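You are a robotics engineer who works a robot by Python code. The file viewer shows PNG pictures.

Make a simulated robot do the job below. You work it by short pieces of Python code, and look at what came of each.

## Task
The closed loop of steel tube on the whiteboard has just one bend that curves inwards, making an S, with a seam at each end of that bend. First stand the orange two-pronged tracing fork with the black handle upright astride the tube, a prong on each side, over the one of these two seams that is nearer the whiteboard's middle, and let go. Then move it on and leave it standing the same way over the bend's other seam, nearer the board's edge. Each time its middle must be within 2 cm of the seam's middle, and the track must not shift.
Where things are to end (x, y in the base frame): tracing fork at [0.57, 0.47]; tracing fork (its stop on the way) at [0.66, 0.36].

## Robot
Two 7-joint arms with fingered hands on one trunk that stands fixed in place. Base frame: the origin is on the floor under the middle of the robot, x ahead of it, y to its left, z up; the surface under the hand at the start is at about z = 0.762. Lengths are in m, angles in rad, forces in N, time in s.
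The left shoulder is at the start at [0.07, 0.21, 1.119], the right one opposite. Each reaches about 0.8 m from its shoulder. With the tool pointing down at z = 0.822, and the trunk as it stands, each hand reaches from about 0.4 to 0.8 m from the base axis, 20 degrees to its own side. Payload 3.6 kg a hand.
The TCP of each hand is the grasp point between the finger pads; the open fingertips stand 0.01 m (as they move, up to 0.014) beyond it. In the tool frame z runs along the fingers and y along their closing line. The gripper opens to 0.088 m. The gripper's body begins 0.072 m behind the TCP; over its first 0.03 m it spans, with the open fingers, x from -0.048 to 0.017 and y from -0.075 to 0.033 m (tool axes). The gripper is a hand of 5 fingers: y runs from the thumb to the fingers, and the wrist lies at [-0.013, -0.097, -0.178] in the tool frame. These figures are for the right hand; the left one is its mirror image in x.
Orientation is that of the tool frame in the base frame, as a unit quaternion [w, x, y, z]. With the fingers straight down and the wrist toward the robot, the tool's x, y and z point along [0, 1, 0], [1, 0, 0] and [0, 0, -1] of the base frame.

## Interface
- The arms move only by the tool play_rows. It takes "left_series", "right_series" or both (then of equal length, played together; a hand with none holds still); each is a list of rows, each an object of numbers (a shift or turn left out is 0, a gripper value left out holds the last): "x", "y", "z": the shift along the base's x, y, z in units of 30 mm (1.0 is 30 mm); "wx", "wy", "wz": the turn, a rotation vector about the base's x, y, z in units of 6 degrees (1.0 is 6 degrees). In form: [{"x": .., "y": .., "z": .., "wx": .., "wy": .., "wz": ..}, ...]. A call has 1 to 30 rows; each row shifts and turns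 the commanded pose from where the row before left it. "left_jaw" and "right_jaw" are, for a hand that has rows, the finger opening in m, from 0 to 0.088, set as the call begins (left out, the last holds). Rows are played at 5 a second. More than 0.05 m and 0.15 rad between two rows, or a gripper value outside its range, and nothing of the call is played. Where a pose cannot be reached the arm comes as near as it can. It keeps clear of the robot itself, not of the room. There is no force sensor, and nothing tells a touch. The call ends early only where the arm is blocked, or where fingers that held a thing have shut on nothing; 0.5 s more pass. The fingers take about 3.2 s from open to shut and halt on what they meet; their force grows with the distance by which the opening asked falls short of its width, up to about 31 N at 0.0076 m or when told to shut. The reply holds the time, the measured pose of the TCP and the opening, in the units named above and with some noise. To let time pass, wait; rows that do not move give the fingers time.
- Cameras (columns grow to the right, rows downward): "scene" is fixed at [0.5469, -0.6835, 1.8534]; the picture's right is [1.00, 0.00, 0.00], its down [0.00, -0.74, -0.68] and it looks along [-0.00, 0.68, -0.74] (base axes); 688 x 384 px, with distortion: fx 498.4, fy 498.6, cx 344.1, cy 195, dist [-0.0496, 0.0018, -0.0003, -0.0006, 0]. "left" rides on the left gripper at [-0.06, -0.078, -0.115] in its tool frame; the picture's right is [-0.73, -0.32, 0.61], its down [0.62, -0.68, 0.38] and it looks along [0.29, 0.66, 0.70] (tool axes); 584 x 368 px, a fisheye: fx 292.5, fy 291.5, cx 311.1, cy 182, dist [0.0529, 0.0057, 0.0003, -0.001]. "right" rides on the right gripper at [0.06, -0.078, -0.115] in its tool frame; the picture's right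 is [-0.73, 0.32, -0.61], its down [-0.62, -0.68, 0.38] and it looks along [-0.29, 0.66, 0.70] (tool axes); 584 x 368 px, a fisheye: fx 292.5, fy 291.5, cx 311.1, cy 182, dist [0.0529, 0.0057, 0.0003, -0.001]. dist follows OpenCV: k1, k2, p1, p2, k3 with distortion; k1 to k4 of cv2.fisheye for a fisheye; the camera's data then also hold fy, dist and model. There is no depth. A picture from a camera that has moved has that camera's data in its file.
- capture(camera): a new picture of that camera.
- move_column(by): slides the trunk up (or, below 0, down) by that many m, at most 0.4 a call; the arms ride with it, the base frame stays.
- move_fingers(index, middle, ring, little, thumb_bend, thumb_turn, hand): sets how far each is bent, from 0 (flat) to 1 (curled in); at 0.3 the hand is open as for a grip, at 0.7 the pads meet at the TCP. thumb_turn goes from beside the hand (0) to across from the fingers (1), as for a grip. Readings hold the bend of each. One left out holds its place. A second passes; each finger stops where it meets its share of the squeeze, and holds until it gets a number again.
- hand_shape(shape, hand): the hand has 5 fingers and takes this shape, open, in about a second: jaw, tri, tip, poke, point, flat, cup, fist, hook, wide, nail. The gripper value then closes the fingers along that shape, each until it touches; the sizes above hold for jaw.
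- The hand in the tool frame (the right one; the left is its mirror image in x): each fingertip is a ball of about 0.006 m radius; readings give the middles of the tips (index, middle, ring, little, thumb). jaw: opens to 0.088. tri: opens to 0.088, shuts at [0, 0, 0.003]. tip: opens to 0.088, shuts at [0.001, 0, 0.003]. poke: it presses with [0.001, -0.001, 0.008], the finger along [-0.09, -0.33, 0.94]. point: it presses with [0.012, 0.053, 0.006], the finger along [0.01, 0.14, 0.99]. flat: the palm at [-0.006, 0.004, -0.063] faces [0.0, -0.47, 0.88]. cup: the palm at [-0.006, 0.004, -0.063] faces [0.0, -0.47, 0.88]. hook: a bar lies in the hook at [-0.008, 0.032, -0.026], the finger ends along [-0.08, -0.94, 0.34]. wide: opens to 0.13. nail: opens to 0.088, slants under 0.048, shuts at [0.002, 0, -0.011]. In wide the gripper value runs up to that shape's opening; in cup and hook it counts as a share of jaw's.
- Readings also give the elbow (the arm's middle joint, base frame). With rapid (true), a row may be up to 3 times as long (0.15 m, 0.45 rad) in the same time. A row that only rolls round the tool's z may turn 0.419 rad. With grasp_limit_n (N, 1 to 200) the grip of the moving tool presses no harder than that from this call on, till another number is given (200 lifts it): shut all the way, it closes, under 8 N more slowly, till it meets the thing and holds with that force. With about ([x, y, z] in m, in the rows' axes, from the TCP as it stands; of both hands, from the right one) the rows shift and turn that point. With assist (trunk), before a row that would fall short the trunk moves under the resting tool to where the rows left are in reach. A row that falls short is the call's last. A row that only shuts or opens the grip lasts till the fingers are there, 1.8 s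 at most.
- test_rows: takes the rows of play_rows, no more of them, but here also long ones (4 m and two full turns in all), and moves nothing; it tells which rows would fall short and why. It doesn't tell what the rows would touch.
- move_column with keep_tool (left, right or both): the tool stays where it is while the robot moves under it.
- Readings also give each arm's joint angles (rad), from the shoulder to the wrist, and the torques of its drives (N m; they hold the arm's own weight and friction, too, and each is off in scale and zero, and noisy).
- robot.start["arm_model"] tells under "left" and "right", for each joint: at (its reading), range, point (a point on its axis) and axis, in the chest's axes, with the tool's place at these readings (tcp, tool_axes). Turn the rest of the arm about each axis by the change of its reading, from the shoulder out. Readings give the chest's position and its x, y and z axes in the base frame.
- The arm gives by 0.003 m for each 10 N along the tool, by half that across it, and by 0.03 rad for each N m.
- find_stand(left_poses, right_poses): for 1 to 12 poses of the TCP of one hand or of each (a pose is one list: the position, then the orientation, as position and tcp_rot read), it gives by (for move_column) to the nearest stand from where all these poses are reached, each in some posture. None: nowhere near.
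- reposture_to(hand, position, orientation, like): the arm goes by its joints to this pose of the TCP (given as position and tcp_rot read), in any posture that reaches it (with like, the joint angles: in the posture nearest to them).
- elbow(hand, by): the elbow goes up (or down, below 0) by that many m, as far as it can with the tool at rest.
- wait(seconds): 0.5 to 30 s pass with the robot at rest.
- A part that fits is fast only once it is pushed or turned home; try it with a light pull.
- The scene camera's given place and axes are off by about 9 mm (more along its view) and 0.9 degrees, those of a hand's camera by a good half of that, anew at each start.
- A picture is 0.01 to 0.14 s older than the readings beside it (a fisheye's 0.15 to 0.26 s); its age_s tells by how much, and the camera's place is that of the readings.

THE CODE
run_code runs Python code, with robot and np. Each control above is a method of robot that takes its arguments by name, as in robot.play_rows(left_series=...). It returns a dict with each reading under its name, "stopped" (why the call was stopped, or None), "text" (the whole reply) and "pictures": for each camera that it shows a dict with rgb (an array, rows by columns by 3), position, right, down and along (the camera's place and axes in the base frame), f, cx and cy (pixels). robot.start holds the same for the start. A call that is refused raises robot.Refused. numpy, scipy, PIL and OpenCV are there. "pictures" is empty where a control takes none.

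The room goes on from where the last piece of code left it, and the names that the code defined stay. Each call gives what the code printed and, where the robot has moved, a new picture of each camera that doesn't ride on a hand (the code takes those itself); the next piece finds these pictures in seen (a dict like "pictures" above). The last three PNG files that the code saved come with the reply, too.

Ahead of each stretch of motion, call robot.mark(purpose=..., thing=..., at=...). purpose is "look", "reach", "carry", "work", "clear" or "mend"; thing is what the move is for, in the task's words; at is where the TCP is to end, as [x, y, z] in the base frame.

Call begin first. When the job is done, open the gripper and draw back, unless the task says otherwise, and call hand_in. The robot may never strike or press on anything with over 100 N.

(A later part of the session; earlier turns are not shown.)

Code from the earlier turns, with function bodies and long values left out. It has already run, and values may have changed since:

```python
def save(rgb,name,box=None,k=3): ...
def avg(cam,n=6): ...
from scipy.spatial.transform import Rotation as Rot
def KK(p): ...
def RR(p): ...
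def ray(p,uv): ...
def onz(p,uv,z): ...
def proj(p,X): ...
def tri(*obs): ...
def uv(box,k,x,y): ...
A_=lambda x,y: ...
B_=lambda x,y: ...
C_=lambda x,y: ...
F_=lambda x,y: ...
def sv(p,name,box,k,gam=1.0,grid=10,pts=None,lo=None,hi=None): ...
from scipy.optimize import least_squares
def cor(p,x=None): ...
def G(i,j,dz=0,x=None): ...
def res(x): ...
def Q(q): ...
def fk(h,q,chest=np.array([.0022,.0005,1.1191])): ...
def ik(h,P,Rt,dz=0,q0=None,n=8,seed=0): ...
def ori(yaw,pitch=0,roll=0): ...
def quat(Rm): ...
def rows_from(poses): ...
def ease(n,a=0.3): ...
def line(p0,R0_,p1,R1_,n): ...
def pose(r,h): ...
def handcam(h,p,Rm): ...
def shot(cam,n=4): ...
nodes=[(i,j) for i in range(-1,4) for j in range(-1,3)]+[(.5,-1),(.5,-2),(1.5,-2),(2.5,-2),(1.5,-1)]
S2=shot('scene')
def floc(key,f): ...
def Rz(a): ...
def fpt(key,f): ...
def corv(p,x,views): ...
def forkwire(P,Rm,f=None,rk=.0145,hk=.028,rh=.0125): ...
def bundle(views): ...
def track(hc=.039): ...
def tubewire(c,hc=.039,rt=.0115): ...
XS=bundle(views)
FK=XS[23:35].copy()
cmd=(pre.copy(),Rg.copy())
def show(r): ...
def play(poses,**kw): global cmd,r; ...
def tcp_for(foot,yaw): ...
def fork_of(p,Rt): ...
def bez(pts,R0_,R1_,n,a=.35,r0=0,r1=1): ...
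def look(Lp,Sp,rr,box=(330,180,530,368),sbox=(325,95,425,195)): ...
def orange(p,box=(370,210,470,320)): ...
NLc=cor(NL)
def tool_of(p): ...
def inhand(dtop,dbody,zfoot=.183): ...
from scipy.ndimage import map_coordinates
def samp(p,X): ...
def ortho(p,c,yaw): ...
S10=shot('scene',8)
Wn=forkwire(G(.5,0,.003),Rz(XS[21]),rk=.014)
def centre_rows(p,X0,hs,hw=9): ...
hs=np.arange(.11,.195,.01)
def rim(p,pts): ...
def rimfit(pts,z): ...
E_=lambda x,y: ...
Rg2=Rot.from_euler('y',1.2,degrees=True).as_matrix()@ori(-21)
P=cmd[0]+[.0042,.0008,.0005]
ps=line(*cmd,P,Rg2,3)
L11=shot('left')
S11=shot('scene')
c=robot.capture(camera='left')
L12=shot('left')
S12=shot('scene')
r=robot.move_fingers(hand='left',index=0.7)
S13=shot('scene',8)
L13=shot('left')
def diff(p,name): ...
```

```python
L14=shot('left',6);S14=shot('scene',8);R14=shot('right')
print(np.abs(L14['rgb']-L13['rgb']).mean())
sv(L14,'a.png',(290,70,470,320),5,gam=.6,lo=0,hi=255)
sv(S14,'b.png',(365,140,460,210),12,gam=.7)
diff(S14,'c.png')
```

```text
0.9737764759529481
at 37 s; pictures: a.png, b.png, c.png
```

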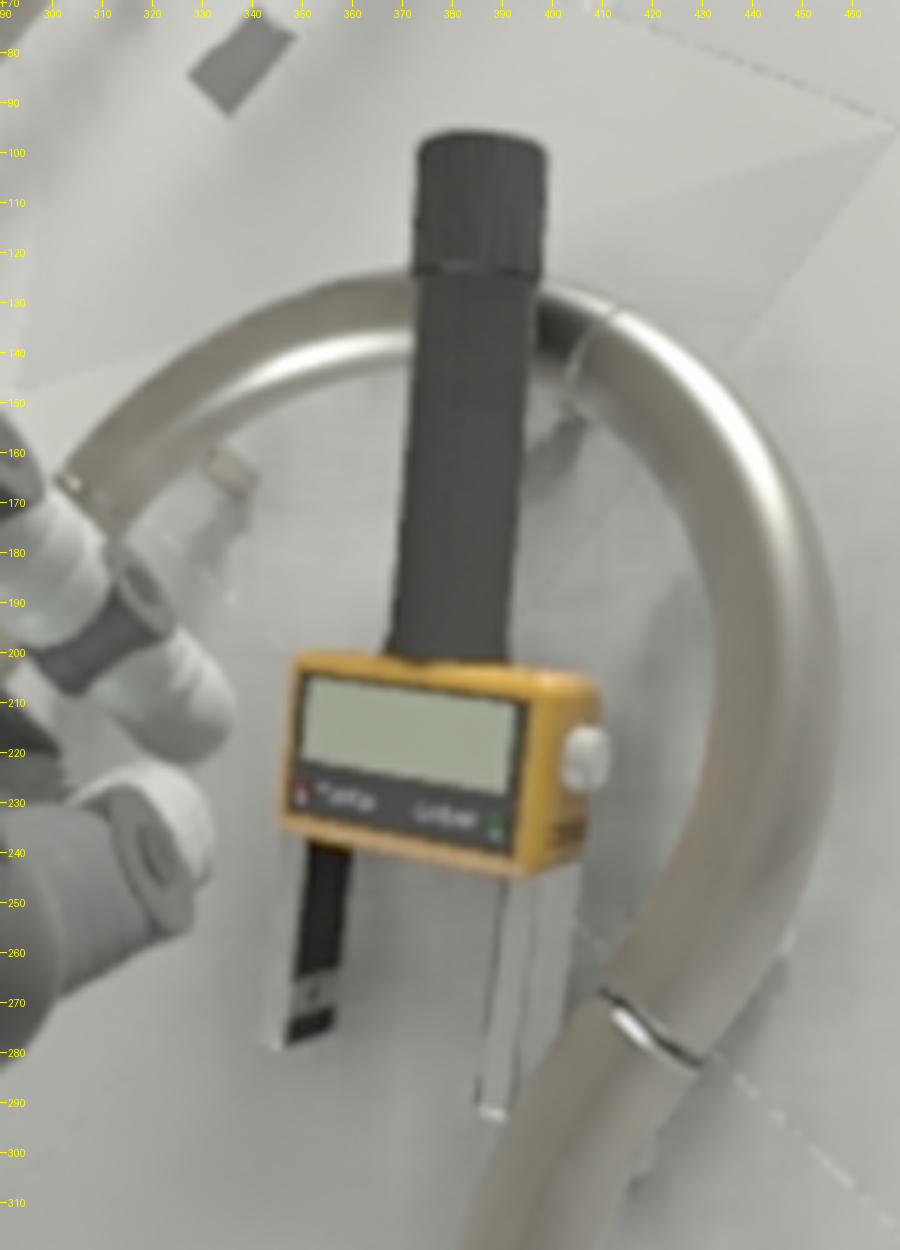

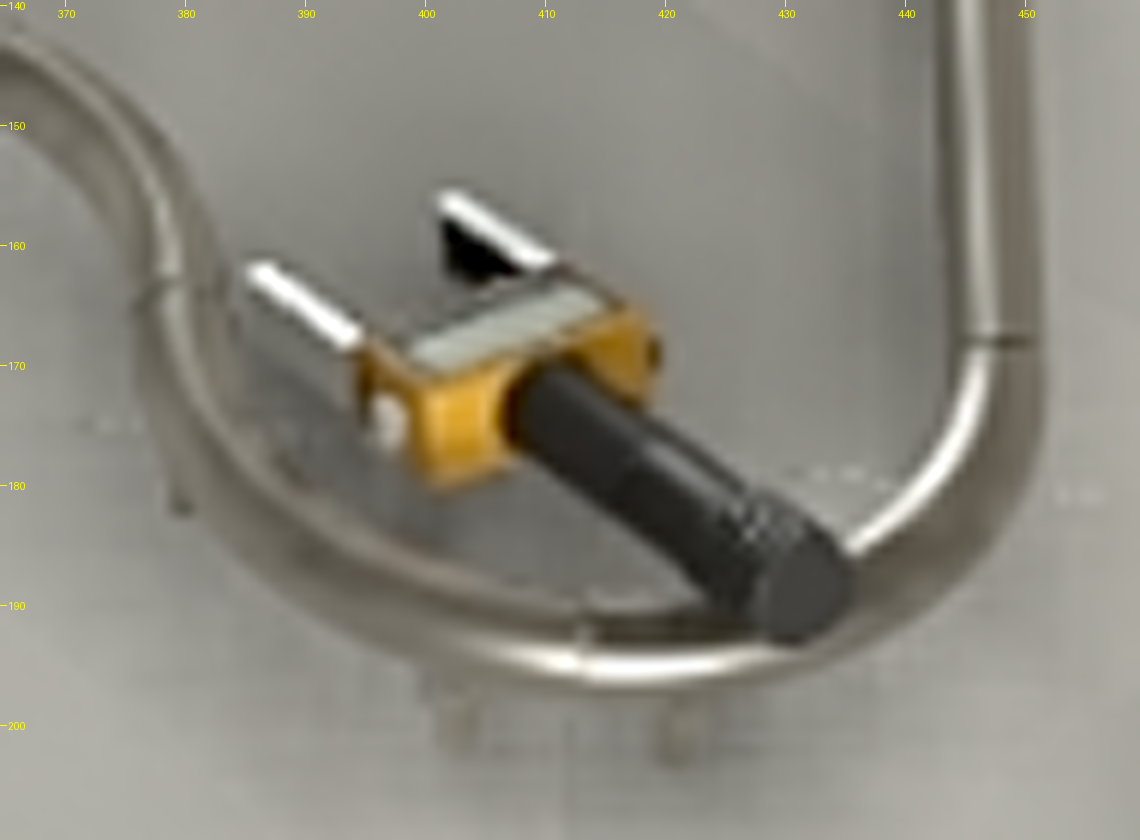

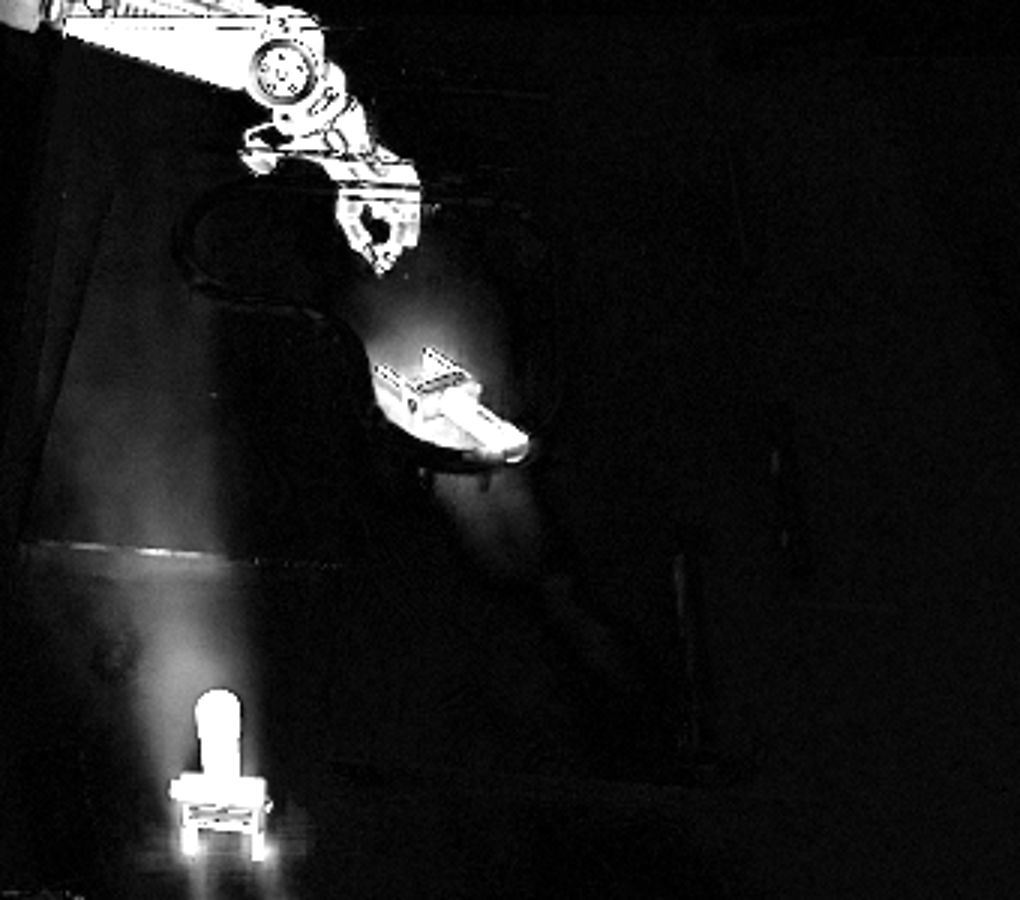

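```python
oL={('t',-1,-1):(348.3,199.3),('t',1,-1):(398.5,205),('b',1,-1):(395,243.5),('b',-1,-1):(345,233.8),('t',1,1):(410.3,206),('b',1,1):(406.5,240.5),('i',-1,-1):(346.5,279.3),('o',-1,-1):(341.5,278.3),('i',-1,1):(356,275),('i',1,-1):(385,292),('o',1,-1):(391.5,293.3),'top':(386,99)}
oS={'top':(431,188.5),('o',1,-1):(385,162.3),('i',1,-1):(387,161.3),('i',-1,-1):(401,156.3),('o',-1,-1):(402.7,155.3),('i',-1,1):(401.7,162),('t',1,-1):(400,172.3),('t',1,1):(400.8,180.6),('t',-1,-1):(417.6,165),('t',-1,1):(418.5,173)}
az=np.radians(-58);el=np.radians(19)
Z=np.array([np.cos(az)*np.cos(el),np.sin(az)*np.cos(el),np.sin(el)]);X=np.array([np.sin(az),-np.cos(az),0]);Ri=np.c_[X,np.cross(Z,X),Z]
def fitfork(obs,P0,Ri,free=False):
    def f(x):
        Rm=Rot.from_rotvec(x[3:6]).as_matrix()@Ri; ff=np.r_[FK[:4],x[6:]]
        return np.concatenate([(proj(c,x[:3]+Rm@floc(k,ff))[0]-v)/.6 for c,o in obs for k,v in o.items()]+[(x[6:]-FK[4:])/(.002 if free else 1e-5)])
    s=least_squares(f,np.r_[P0,0,0,0,FK[4:]],x_scale=.01); print('res',(s.fun*.6).round(1)); return s.x[:3],Rot.from_rotvec(s.x[3:6]).as_matrix()@Ri,s.x[6:]
Pf,Rf,dims=fitfork([(cor(L14),oL),(cor(S14),oS)],[.7,.39,.79],Ri,True)
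print(Pf,Rf,dims,FK[4:]); FK[4:]=dims
Wf=forkwire(Pf,Rf,rk=.0135,hk=.032,rh=.0125)
print('lowest',np.vstack(Wf)[:,2].min())
TR=track(); TRd=np.vstack([np.linspace(a,b,8) for a,b in zip(TR[:-1],TR[1:])])
print([(round(h,3),round(np.linalg.norm(TRd-(Pf+Rf[:,2]*h),axis=1).min(),4)) for h in np.arange(.14,.18,.005)])
sv(L14,'a.png',(290,70,470,320),5,gam=.6,lo=0,hi=255,pts=[proj(cor(L14),w) for w in Wf]+tubewire(cor(L14)))
def grasp_rel(tilt,phi):
    # tool axes in fork frame
    B=np.c_[[0,0,-1],[-1,0,0],[0,1,0]].astype(float)
    return Rot.from_euler('z',phi,degrees=True).as_matrix()@B@Rot.from_euler('y',tilt,degrees=True).as_matrix()
qc=np.array(r['left_joint angles'])
RF2=Rz(XS[21]-np.pi/2)
for tilt,phi in ((15,0),(15,12),(15,20),(25,15)):
    Gr=grasp_rel(tilt,phi); Rt=Rf@Gr; P=Pf+Rf[:,2]*.11-Rt[:,2]*.003; Rt2=RF2@Gr; Pp=G(0,.5,.112)-Rt2[:,2]*.003
    print(tilt,phi,P,Rt[:,2],Rt[:,1],Pp,Rt2[:,2],Rt2[:,1],np.linalg.det(Gr))
    for dz in (.15,.05,0,-.05):
        a=ik('left',P,Rt,dz,qc,1);b=ik('left',Pp,Rt2,dz,a[0],1)
        print('  ',dz,a[0].round(2),round(a[1],2),'|',b[0].round(2),round(b[1],2),b[2].round(2))
```

```text
res [-0.7  0.4  0.4  0.3  0.1  0.  -0.5  0.2 -0.8 -0.9 -0.6 -0.  -0.6  0.3
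 -0.5 -0.2  0.1  0.9  0.3 -1.  -0.2 -0.7 -1.2 -0.2 -2.8  1.6 -0.4 -0.4
 -0.5 -0.  -0.3  0.3 -0.   0.7 -0.4  0.6 -1.4  0.2 -1.4  0.2 -0.8  1.4
 -1.1  1.6 -0.4  0.3  0.7  0.9  0.6  0.  -0.2 -0. ]
[0.7039 0.4007 0.7884] [[-0.9155  0.1312  0.3803]
 [-0.4022 -0.2877 -0.8692]
 [-0.0047 -0.9487  0.3162]] [0.0297 0.0136 0.0876 0.0505 0.199  0.0241 0.0308 0.0104] [0.0309 0.0127 0.0853 0.0475 0.1969 0.024  0.0315 0.0105]
lowest 0.7784256100525089
[(np.float64(0.14), np.float64(0.0361)), (np.float64(0.145), np.float64(0.033)), (np.float64(0.15), np.float64(0.0304)), (np.float64(0.155), np.float64(0.0283)), (np.float64(0.16), np.float64(0.0269)), (np.float64(0.165), np.float64(0.0262)), (np.float64(0.17), np.float64(0.0265)), (np.float64(0.175), np.float64(0.0276))]
15 0 [0.7456 0.3053 0.8262] [ 0.0283 -0.0529 -0.9982] [0.9155 0.4022 0.0047] [0.5646 0.4676 0.89  ] [ 0.96   -0.1065 -0.2588] [0.1102 0.9939 0.    ] 0.9999999999999998
   0.15 [ 1.15  0.21 -2.    0.19  1.52 -0.41  0.78] 3.5 | [ 0.09  0.79 -0.46  1.38  2.27  0.72  0.16] 0.0 [0.12 0.42 1.05]
   0.05 [ 1.3   0.22 -1.75  0.2   1.45 -0.65  0.59] 0.41 | [ 0.01  0.93 -0.29  1.72  2.62  0.83 -0.17] 0.0 [0.1  0.45 0.98]
   0 [ 1.32  0.37 -1.38  0.5   1.01 -0.85  0.72] 0.0 | [-0.04  0.76  0.01  1.84 -0.34 -0.81  2.54] 0.0 [0.09 0.42 0.9 ]
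   -0.05 [ 1.44  0.44 -1.55  0.64  1.13 -0.92  0.78] 0.0 | [ 0.02  1.1  -0.17  1.93 -0.21 -0.98  2.79] 0.0 [0.1  0.48 0.93]
15 12 [0.7451 0.305  0.8261] [ 0.2094  0.0339 -0.9772] [0.8682 0.4533 0.2018] [0.5646 0.467  0.89  ] [ 0.9612  0.0954 -0.2588] [-0.0988  0.9951  0.    ] 0.9999999999999997
   0.15 [ 1.1   0.18 -1.93  0.19  0.93 -0.35  1.33] 2.08 | [ 0.7   0.23  1.36  0.03 -0.53  0.94  1.1 ] 8.1 [0.26 0.31 1.05]
   0.05 [ 1.21  0.43 -1.49  0.68  0.62 -0.71  1.23] 0.0 | [ 0.03  0.55 -0.04  1.71 -0.64 -0.93  2.64] 0.0 [0.11 0.37 0.91]
   0 [ 1.24  0.51 -1.38  0.85  0.6  -0.86  1.17] 0.0 | [ 0.07  0.46  0.1   1.83 -0.54 -0.96  2.37] 0.0 [0.12 0.35 0.85]
   -0.05 [ 1.44  0.56 -1.65  0.95  0.79 -0.88  1.24] 0.0 | [ 0.12  0.79 -0.09  1.93 -0.37 -1.19  2.56] 0.0 [0.12 0.42 0.86]
15 20 [0.7447 0.3048 0.826 ] [ 0.3232  0.0967 -0.9414] [0.8154 0.4764 0.3288] [0.5647 0.4666 0.89  ] [ 0.9386  0.2283 -0.2588] [-0.2363  0.9717  0.    ] 0.9999999999999996
   0.15 [ 1.07  0.16 -1.98  0.2   0.53 -0.38  1.79] 1.58 | [ 0.17  0.03  0.37  1.34 -1.31 -0.55  2.76] 0.0 [0.15 0.23 0.97]
   0.05 [ 1.27  0.46 -1.76  0.8   0.45 -0.72  1.65] 0.0 | [ 0.13  0.65 -0.25  1.68 -0.65 -1.19  2.83] 0.0 [0.13 0.39 0.93]
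   0 [ 1.17  0.53 -1.34  0.96  0.33 -0.89  1.39] 0.0 | [ 0.14  0.32  0.12  1.8  -0.71 -1.04  2.36] 0.01 [0.14 0.31 0.84]
   -0.05 [ 1.33  0.59 -1.5   1.06  0.48 -0.95  1.41] 0.0 | [ 0.22  0.23  0.22  1.9  -0.66 -1.07  2.12] 0.01 [0.16 0.29 0.79]
25 15 [0.7452 0.3045 0.8261] [ 0.1689  0.2098 -0.963 ] [0.8504 0.463  0.25  ] [0.5648 0.4669 0.8904] [ 0.8959  0.1366 -0.4226] [-0.1508  0.9886  0.    ] 0.9999999999999999
   0.15 [ 1.09  0.14 -1.81  0.19  0.6  -0.51  1.43] 2.71 | [ 0.15  0.06  0.38  1.44 -0.85 -0.6   2.22] 0.0 [0.14 0.24 0.97]
   0.05 [ 1.18  0.31 -1.4   0.57  0.41 -0.84  1.21] 0.0 | [ 0.11  0.33  0.14  1.74 -0.55 -1.01  2.19] 0.0 [0.13 0.31 0.89]
   0 [ 1.39  0.41 -1.79  0.77  0.7  -0.91  1.33] 0.0 | [ 0.23  0.91 -0.34  1.85 -0.24 -1.34  2.65] 0.01 [0.14 0.45 0.94]
   -0.05 [ 1.41  0.47 -1.61  0.88  0.64 -1.04  1.23] 0.0 | [ 0.94  1.28 -1.21  1.93  0.08 -1.41  3.  ] 0.3 [0.17 0.5  1.01]
at 37 s; pictures: a.png
```

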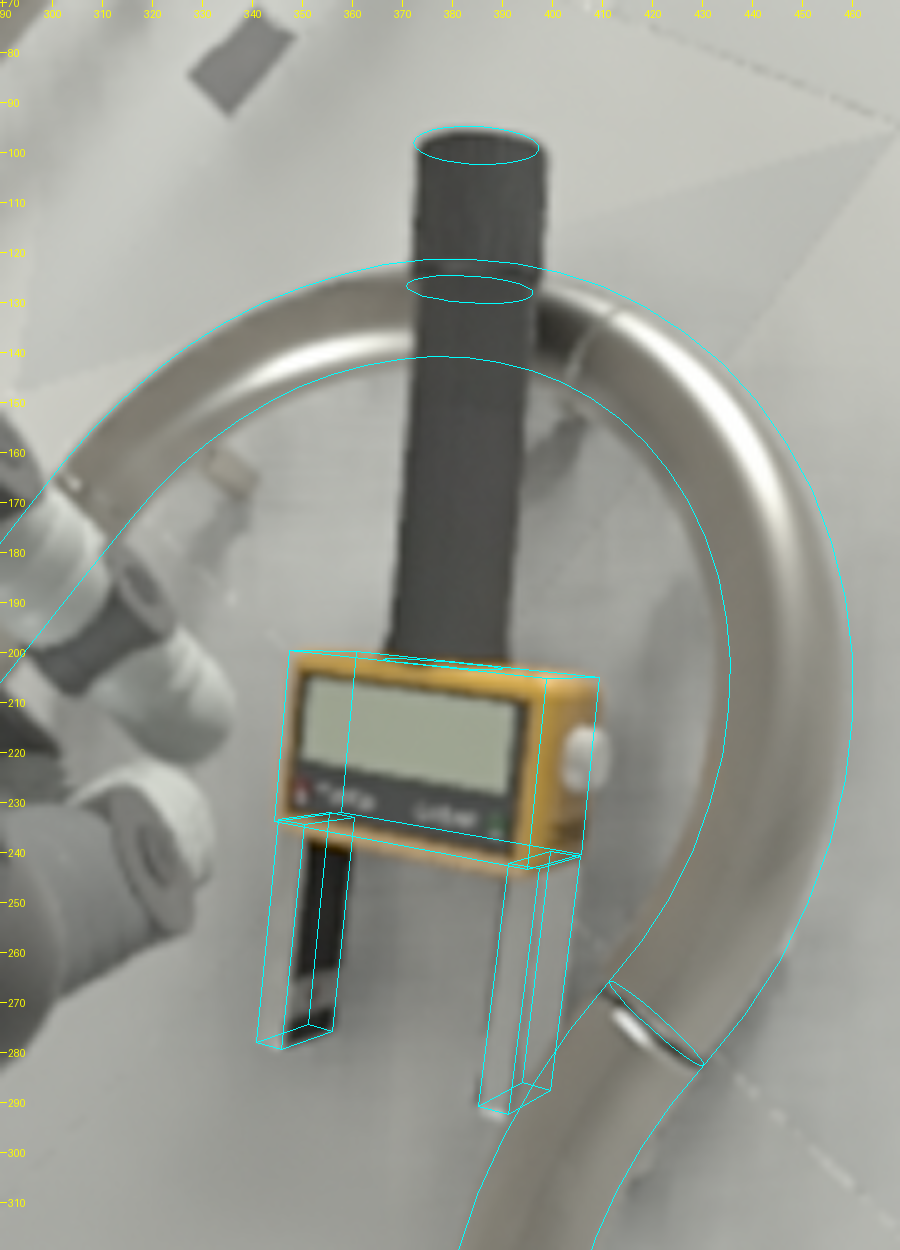

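```python
Gr=grasp_rel(14,8); HG=.115
def gpose(Pf,Rf):
    Rt=Rf@Gr; return Pf+Rf[:,2]*HG-Rt@np.array([0,-.0005,.0015]),Rt
PG3,RG3=gpose(Pf+[0,0,-.001],Rf); pre3=PG3-RG3[:,2]*.045; print(PG3,pre3)
robot.mark(purpose='mend',thing='tracing fork',at=pre3.tolist())
r=robot.move_column(by=-.13,keep_tool='left'); print(r['text'])
```

```text
[0.7478 0.301  0.8253] [0.7407 0.3015 0.8697]
t: 40.0
left_position: [0.6645, 0.3579, 0.9632]
left_tcp_rot: [-0.006, 0.825, 0.566, -0.009]
left_grip_width: 0.0
left_shape: fingers
left_bend: [0.69, 0.74, 1.0, 1.0, 0.65, 1.0]
left_fingertips: [[-0.005, 0.005, 0.004], [0.0097, -0.0009, -0.0024], [0.0207, -0.0046, -0.0544], [0.0308, -0.0046, -0.0599], [0.0014, -0.0031, -0.0015]]
left_joint angles: [1.695, 0.871, -1.784, 1.063, 1.848, -0.895, -0.244]
left_joint torques: [13.8, -0.24, 4.35, -0.63, 0.11, 0.46, 0.07]
left_elbow: [0.2909, 0.4264, 1.1604]
right_position: [0.4492, -0.3815, 0.9826]
right_tcp_rot: [-0.002, 0.609, 0.793, 0.002]
right_grip_width: 0.0876
right_shape: jaw
right_bend: [0.3, 0.3, 0.3, 0.3, 0.3, 0.97]
right_fingertips: [[0.0056, 0.0484, 0.0016], [-0.0077, 0.0498, 0.0029], [-0.0225, 0.0503, -0.0002], [-0.0362, 0.0479, -0.0158], [-0.0003, -0.0497, 0.0012]]
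right_joint angles: [2.005, 1.634, -1.913, 2.073, -1.677, 1.026, -2.923]
right_joint torques: [4.64, -4.98, 6.46, -1.38, -0.07, -0.53, -0.01]
right_elbow: [0.0797, -0.5173, 1.1323]
trunk travel left (down, up): [-0.674, 0.266]
chest position: [0.0037, 0.0, 1.1387]
chest axes: [[1.0, 0.0, -0.0025], [0.0, 1.0, 0.0003], [0.0025, -0.0003, 1.0]]
at 40 s; pictures: scene
```

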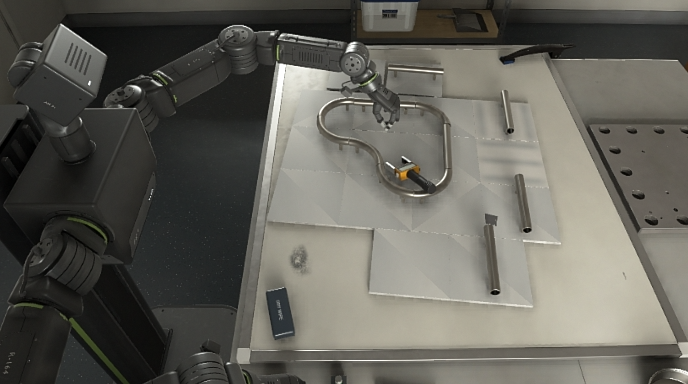

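```python
Pp,Rp=gpose(G(0,.5,.001),RF2)
p1=bez([cmd[0],pre3+[0,0,.05],pre3],cmd[1],RG3,12,r1=.85)
full=p1[::2]+[(PG3,RG3),(PG3+[0,0,.06],RG3)]+bez([PG3+[0,0,.06],PG3+[-.03,.03,.17],Pp+[0,0,.10],Pp+[0,0,.075]],RG3,Rp,14)[1:]+[(Pp,Rp),(Pp-Rp[:,2]*.08,Rp)]
t=robot.test_rows(left_series=rows_from(full))['text'];print(t)
assert 'every row' in t
robot.mark(purpose='mend',thing='tracing fork',at=pre3.tolist())
play(p1,left_jaw=.046); print(r['left_shape'])
S15=shot('scene');L15=shot('left',6); r15=r
sv(L15,'a.png',(200,40,584,368),3,grid=20,gam=.6,lo=0,hi=255,pts=[proj(cor(L15),w) for w in Wf]+tubewire(cor(L15)))
sv(S15,'b.png',(355,110,460,210),9,gam=.7)
```

```text
every row is in reach
left fingertips at the last pose, as now bent (base frame): [[0.494, 0.471, 0.917], [0.484, 0.464, 0.903], [0.43, 0.459, 0.906], [0.423, 0.458, 0.897], [0.487, 0.462, 0.912]]
t 42.8
stopped None
left_position [0.7428, 0.3008, 0.8703]
left_tcp_rot [0.07, 0.527, 0.846, 0.037]
left_grip_width 0.046
left_bend [0.49, 0.49, 0.95, 0.96, 0.48, 1.0]
left_fingertips [[-0.0077, 0.0292, 0.0045], [0.0072, 0.0291, 0.0034], [0.0202, -0.0066, -0.0459], [0.0307, -0.0071, -0.0518], [0.0003, -0.0301, 0.0037]]
left_joint angles [1.585, 0.506, -2.059, 0.909, 1.114, -0.714, 1.299]
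left_joint torques [15.55, -0.03, 3.26, -1.99, -0.27, 0.29, 0.07]
cmd [0.7407 0.3015 0.8697] [0.07  0.529 0.845 0.037]
tri
at 43 s; pictures: scene, a.png, b.png
```

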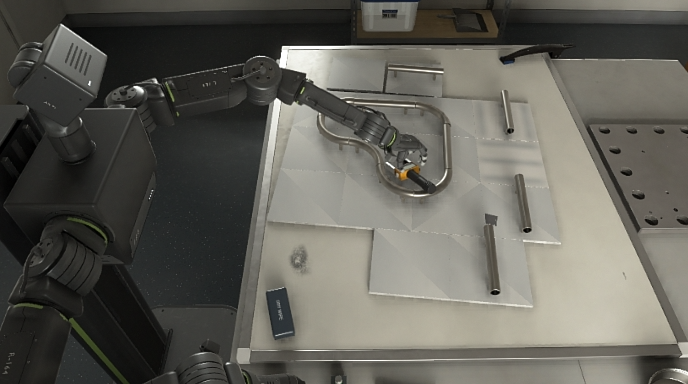

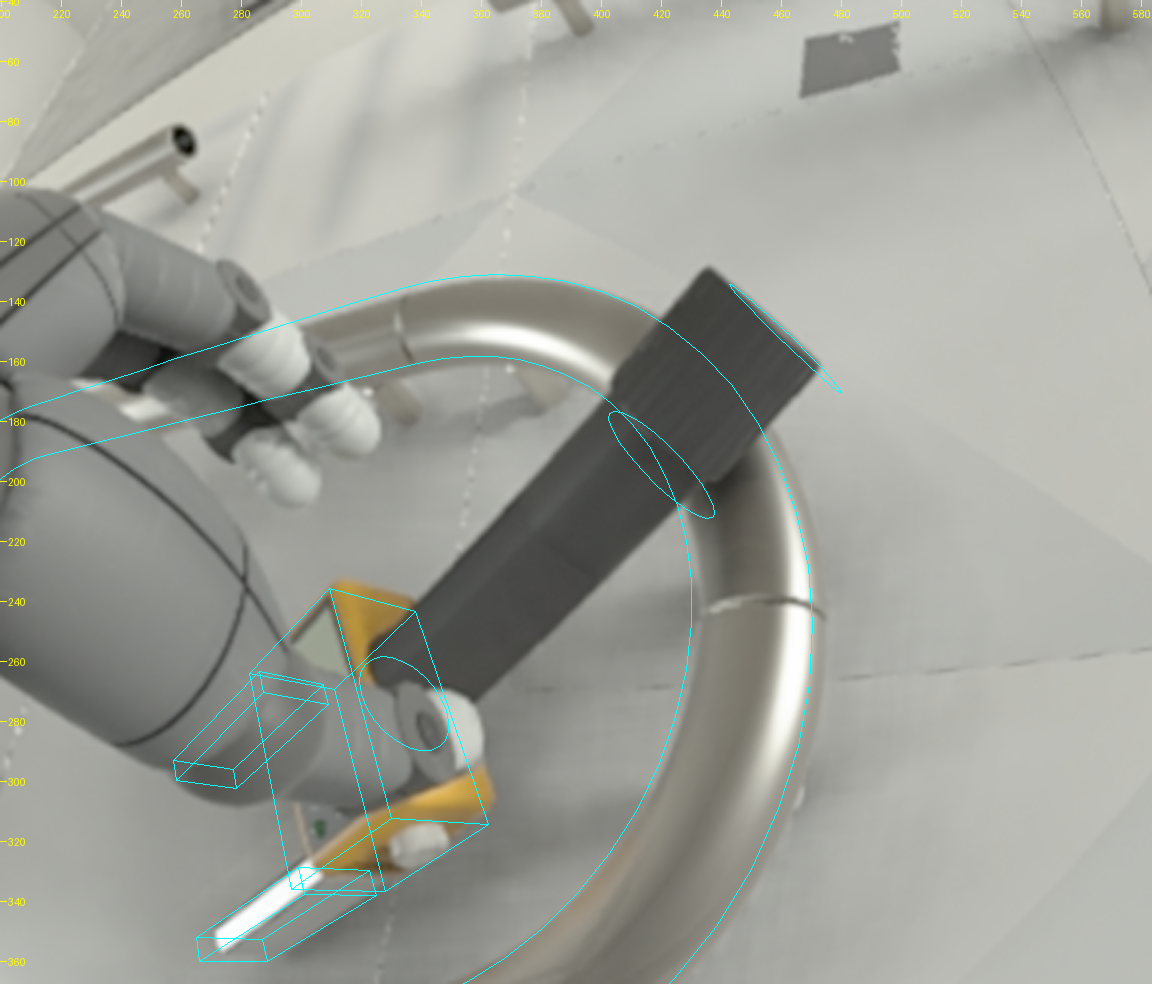

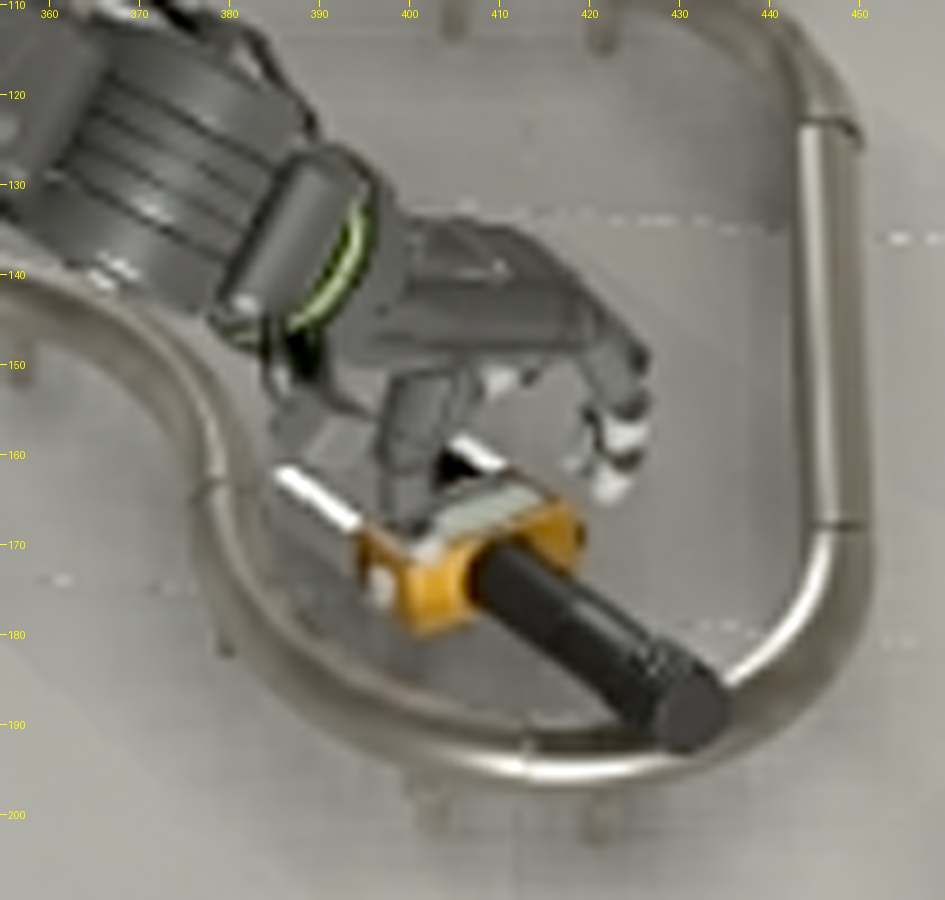

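```python
sv(L15,'a.png',(200,0,584,368),4,grid=10,gam=1,lo=60,hi=200,pts=list(proj(cor(L15),[G(*n) for n in nodes])))
sv(L14,'b.png',(200,0,584,368),4,grid=10,gam=1,lo=60,hi=200,pts=list(proj(cor(L14),[G(*n) for n in nodes])))
sv(L15,'c.png',(260,220,400,368),7,gam=.7,lo=0,hi=255)
print(tool_of(L15)[0],tool_of(L14)[0])
```

```text
[0.743  0.3    0.8696] [0.6661 0.3567 0.9632]
at 43 s; pictures: a.png, b.png, c.png
```

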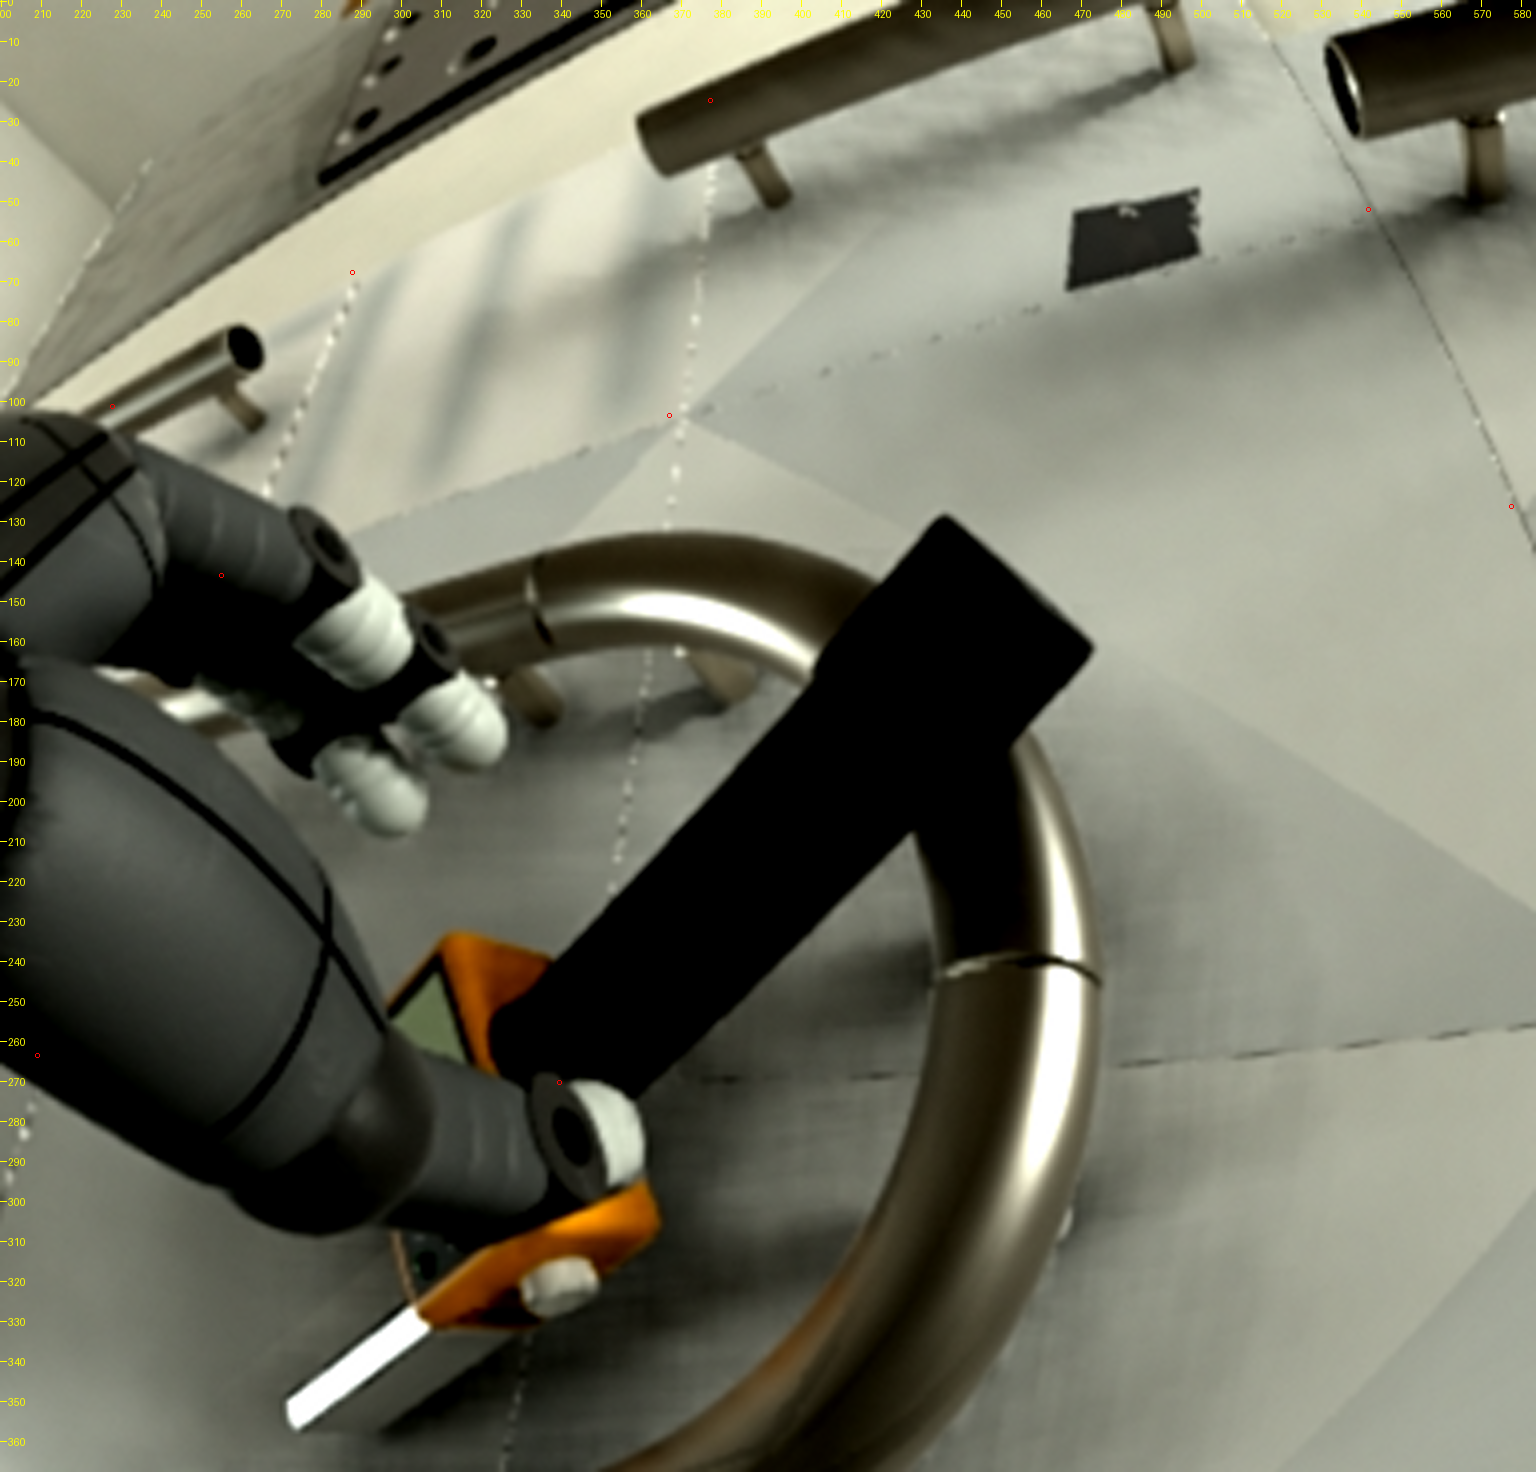

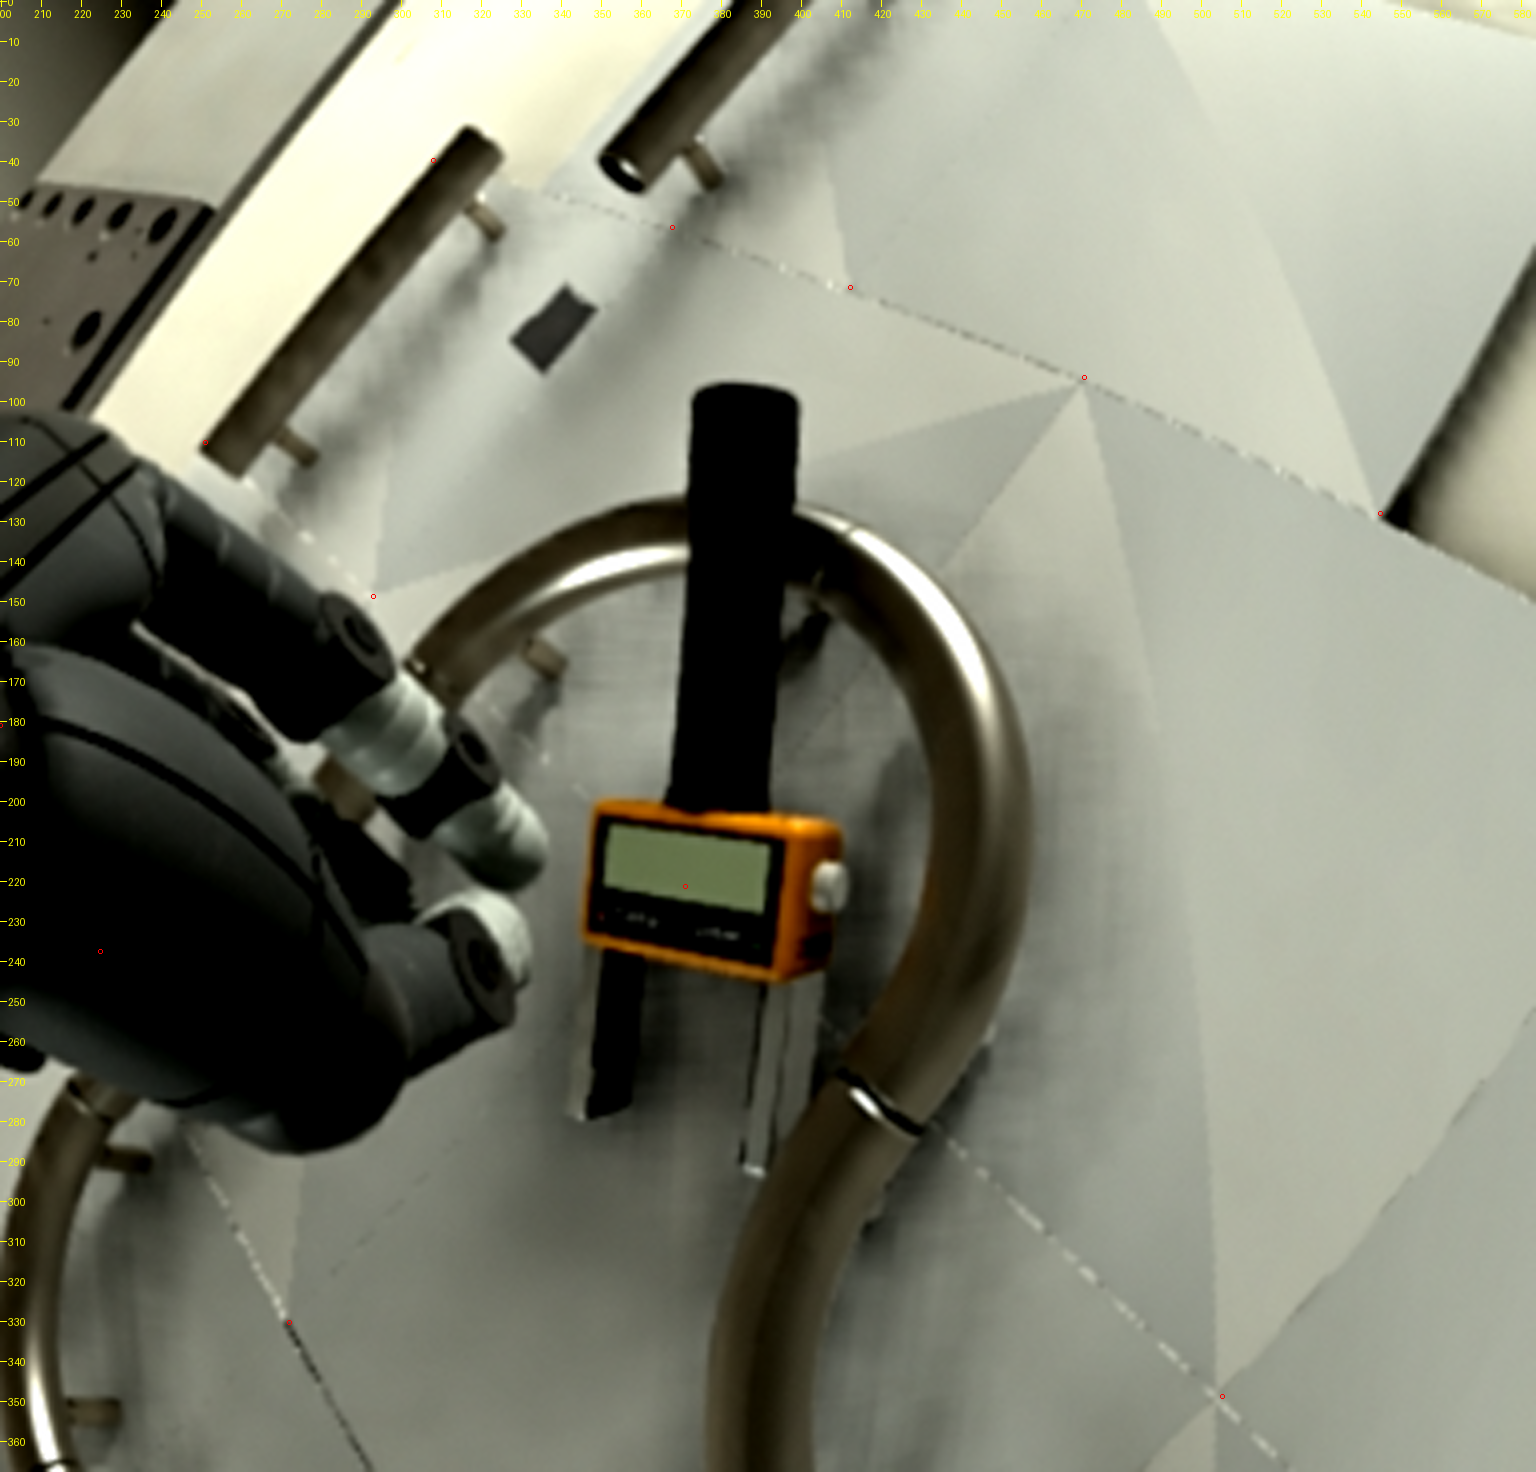

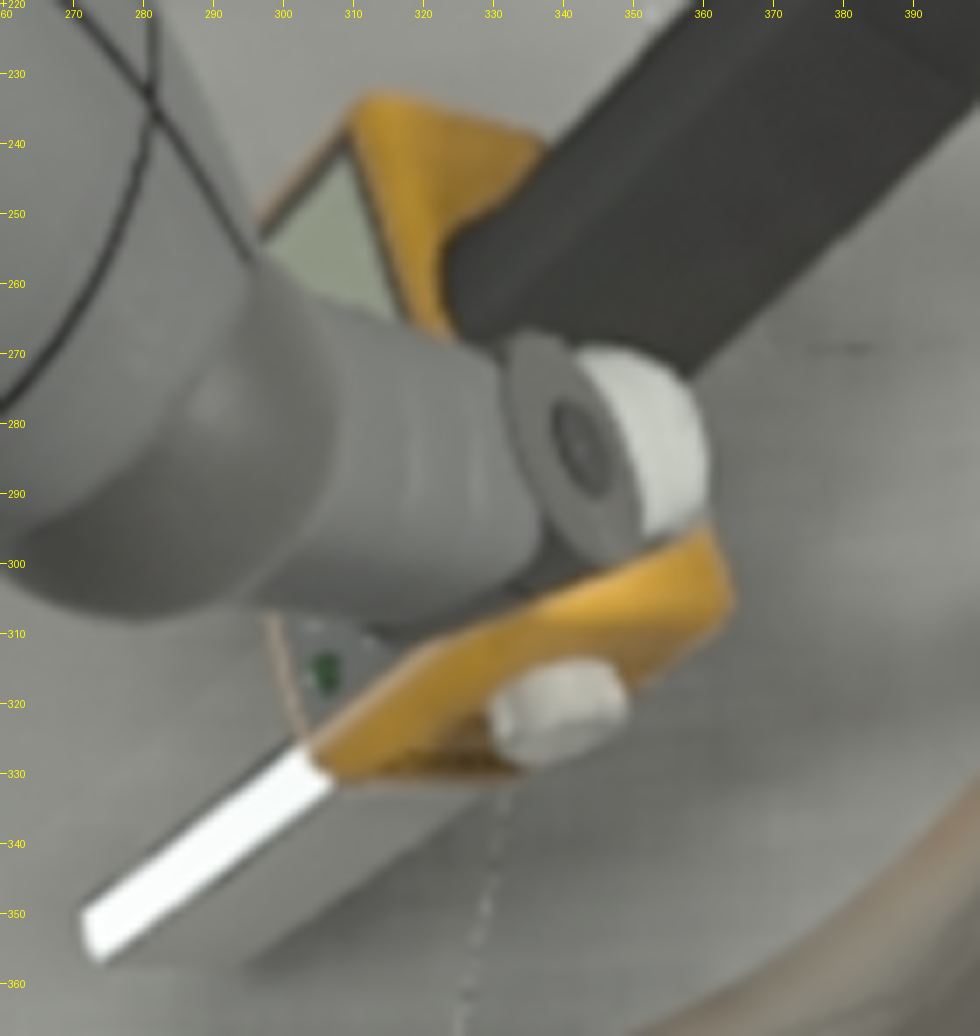

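```python
oL15={('t',-1,-1):(311.5,232),('t',1,1):(366,307),('b',1,-1):(305,331.5),('i',1,-1):(271,350),('o',1,-1):(273.3,357.3),('o',1,1):(294,357.5),'top':(454.3,144.8)}
g15={(2,0):(370.8,103.5),(2,-1):(542,53.5),(3,1):(289.5,68),(1,0):(344.3,270.2)}
g14={(0,0):(503.8,348.3),(1,-1):(470.3,95),(1,1):(271.3,329.3),(2,0):(292.5,148.5),(.5,-1):(543.8,128.5),(1.5,-1):(412,72)}
def sil(p,c,P,ax,hs):
    g=p['rgb'].mean(2); out=[]
    for h in hs:
        X=P+ax*h; u=proj(c,X)[0]; d=proj(c,X+ax*.001)[0]-u; n=np.array([-d[1],d[0]])/np.linalg.norm(d); w=.0125/np.linalg.norm(X-c['position'])*p['f']
        for s in (1,-1):
            t=np.arange(w*.5,w*1.5,.05); q=u+s*t[:,None]*n; pr=map_coordinates(g,[q[:,1],q[:,0]],order=3); gr=np.gradient(pr); i=np.argmax(gr)
            if gr[i]>.6: out.append(q[i])
    return np.array(out)
e15=sil(L15,cor(L15),Pf,Rf[:,2],np.arange(.11,.156,.005)); e14=sil(L14,cor(L14),Pf,Rf[:,2],np.arange(.1,.151,.005)); eS=sil(S14,cor(S14),Pf,Rf[:,2],np.arange(.125,.156,.005))
def mv(c,e):
    q=dict(c); q['position']=q['position']+e[:3]; q['right'],q['down'],q['along']=(Rot.from_rotvec(e[3:]).as_matrix()@RR(q)).T; return q
def silres(c,E,P,ax,rad):
    out=[]
    for u in E:
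        o,d=ray(c,u); n=np.cross(d,ax); n/=np.linalg.norm(n); out.append((abs((P-o)@n)-rad)/np.linalg.norm(P+ax*.13-o)*c['f'])
    return np.array(out)
def f(x):
    Rm=Rot.from_rotvec(x[3:6]).as_matrix()@Rf; ff=np.r_[FK[:4],x[6:14]]; c14=mv(cor(L14),x[15:21]);c15=mv(cor(L15),x[21:27]);cS=cor(S14)
    rr=[(proj(c,x[:3]+Rm@floc(k,ff))[0]-v)/s for c,o,s in ((c14,oL,.8),(c15,oL15,1),(cS,oS,.8)) for k,v in o.items()]
    rr+=[(proj(c,G(*k))[0]-v)/.6 for c,o in ((c14,g14),(c15,g15)) for k,v in o.items()]
    rr+=[silres(c,E,x[:3],Rm[:,2],x[14])/.6 for c,E in ((c14,e14),(c15,e15),(cS,eS))]
    rr+=[(x[6:14]-FK[4:])/.002,x[15:]/np.tile([.0015]*3+[.004]*3,2)]
    return np.concatenate(rr)
s=least_squares(f,np.r_[Pf,0,0,0,FK[4:],.0125,np.zeros(12)],x_scale=.01,loss='soft_l1',f_scale=2);x=s.x
print(s.fun.round(1));print(x[:6],x[6:15],x[15:21],x[21:])
Pf2=x[:3];Rf2=Rot.from_rotvec(x[3:6]).as_matrix()@Rf;RH=x[14];FK[4:]=x[6:14]
print('lowest',np.vstack(forkwire(Pf2,Rf2))[:,2].min(),'tube dist',min(np.linalg.norm(TRd-(Pf2+Rf2[:,2]*h),axis=1).min() for h in np.arange(.14,.18,.002)))
c15=mv(cor(L15),x[21:27]); M=RR(NLc)@np.linalg.inv(RR(c15))
Pt=NLc['position']+M@(Pf2-c15['position']); Rft=M@Rf2
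print('handle point in tool',Pt+Rft[:,2]*HG,Rft)
```

```text
[-0.  -0.4  1.9  0.7  1.4  0.6  0.6 -0.1 -0.9 -2.4 -0.7 -1.   0.1  0.6
 -0.  -0.1  0.2  0.3  2.1 -0.4  1.5  0.1 -1.5 -0.7 -0.6 -0.5 -1.1  0.3
 -3.9 -0.5  0.  -1.1 -0.9 -0.4  0.5 -1.3  0.6  0.5 -4.7 -1.7 -0.6 -0.1
 -0.6  0.3 -0.1  0.3  0.2  0.7  0.1  0.7 -1.8 -0.6 -1.3 -0.8 -1.2  0.5
 -1.1  0.7  2.7 -0.1  3.5  1.1  2.2  0.1  2.8 -0.6  2.8  2.9  3.4  0.6
 -2.  -0.1 -0.8 -3.2  1.3  1.5 -1.2 -5.   1.3  0.7  1.1  0.4  0.7 -0.
  1.5  0.4  1.3  0.5  0.7 -0.3  1.8  0.1  1.4 -0.1  0.9 -0.8  1.5 -0.3
  1.5 -0.9  0.2  0.1  0.1 -0.1  0.   0.  -0.   0.1 -0.4  0.  -0.8 -0.
 -0.8  0.2 -0.9 -0.1 -1.2 -0.4 -1.5  0.  -1.1  1.5 -1.2  1.6 -1.3  1.7
 -1.4 -3.2 -1.5 -3.  -1.4 -3.1 -1.3  1.4 -0.2 -0.2  1.1  0.8 -0.1  0.2
  0.2 -0.   1.4  1.5  2.4 -1.7  1.6  1.1 -3.2  0.7  1.3  1.4 -1.3 -0.7]
[ 0.7047  0.4018  0.7869 -0.0364 -0.044  -0.0044] [0.0294 0.0132 0.0899 0.0522 0.1988 0.0244 0.0312 0.0103 0.0121] [ 0.0021  0.0022  0.0036 -0.0069  0.0066  0.0045] [-0.0048  0.001   0.0019  0.0056 -0.0051 -0.0028]
lowest 0.7764006453583094 tube dist 0.03335962661271748
handle point in tool [0.0018 0.0011 0.0442] [[ 0.0368 -0.291  -0.956 ]
 [-0.9927 -0.1209 -0.0013]
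 [-0.1152  0.9491 -0.2933]]
at 43 s; pictures: none, as the robot has not moved
```

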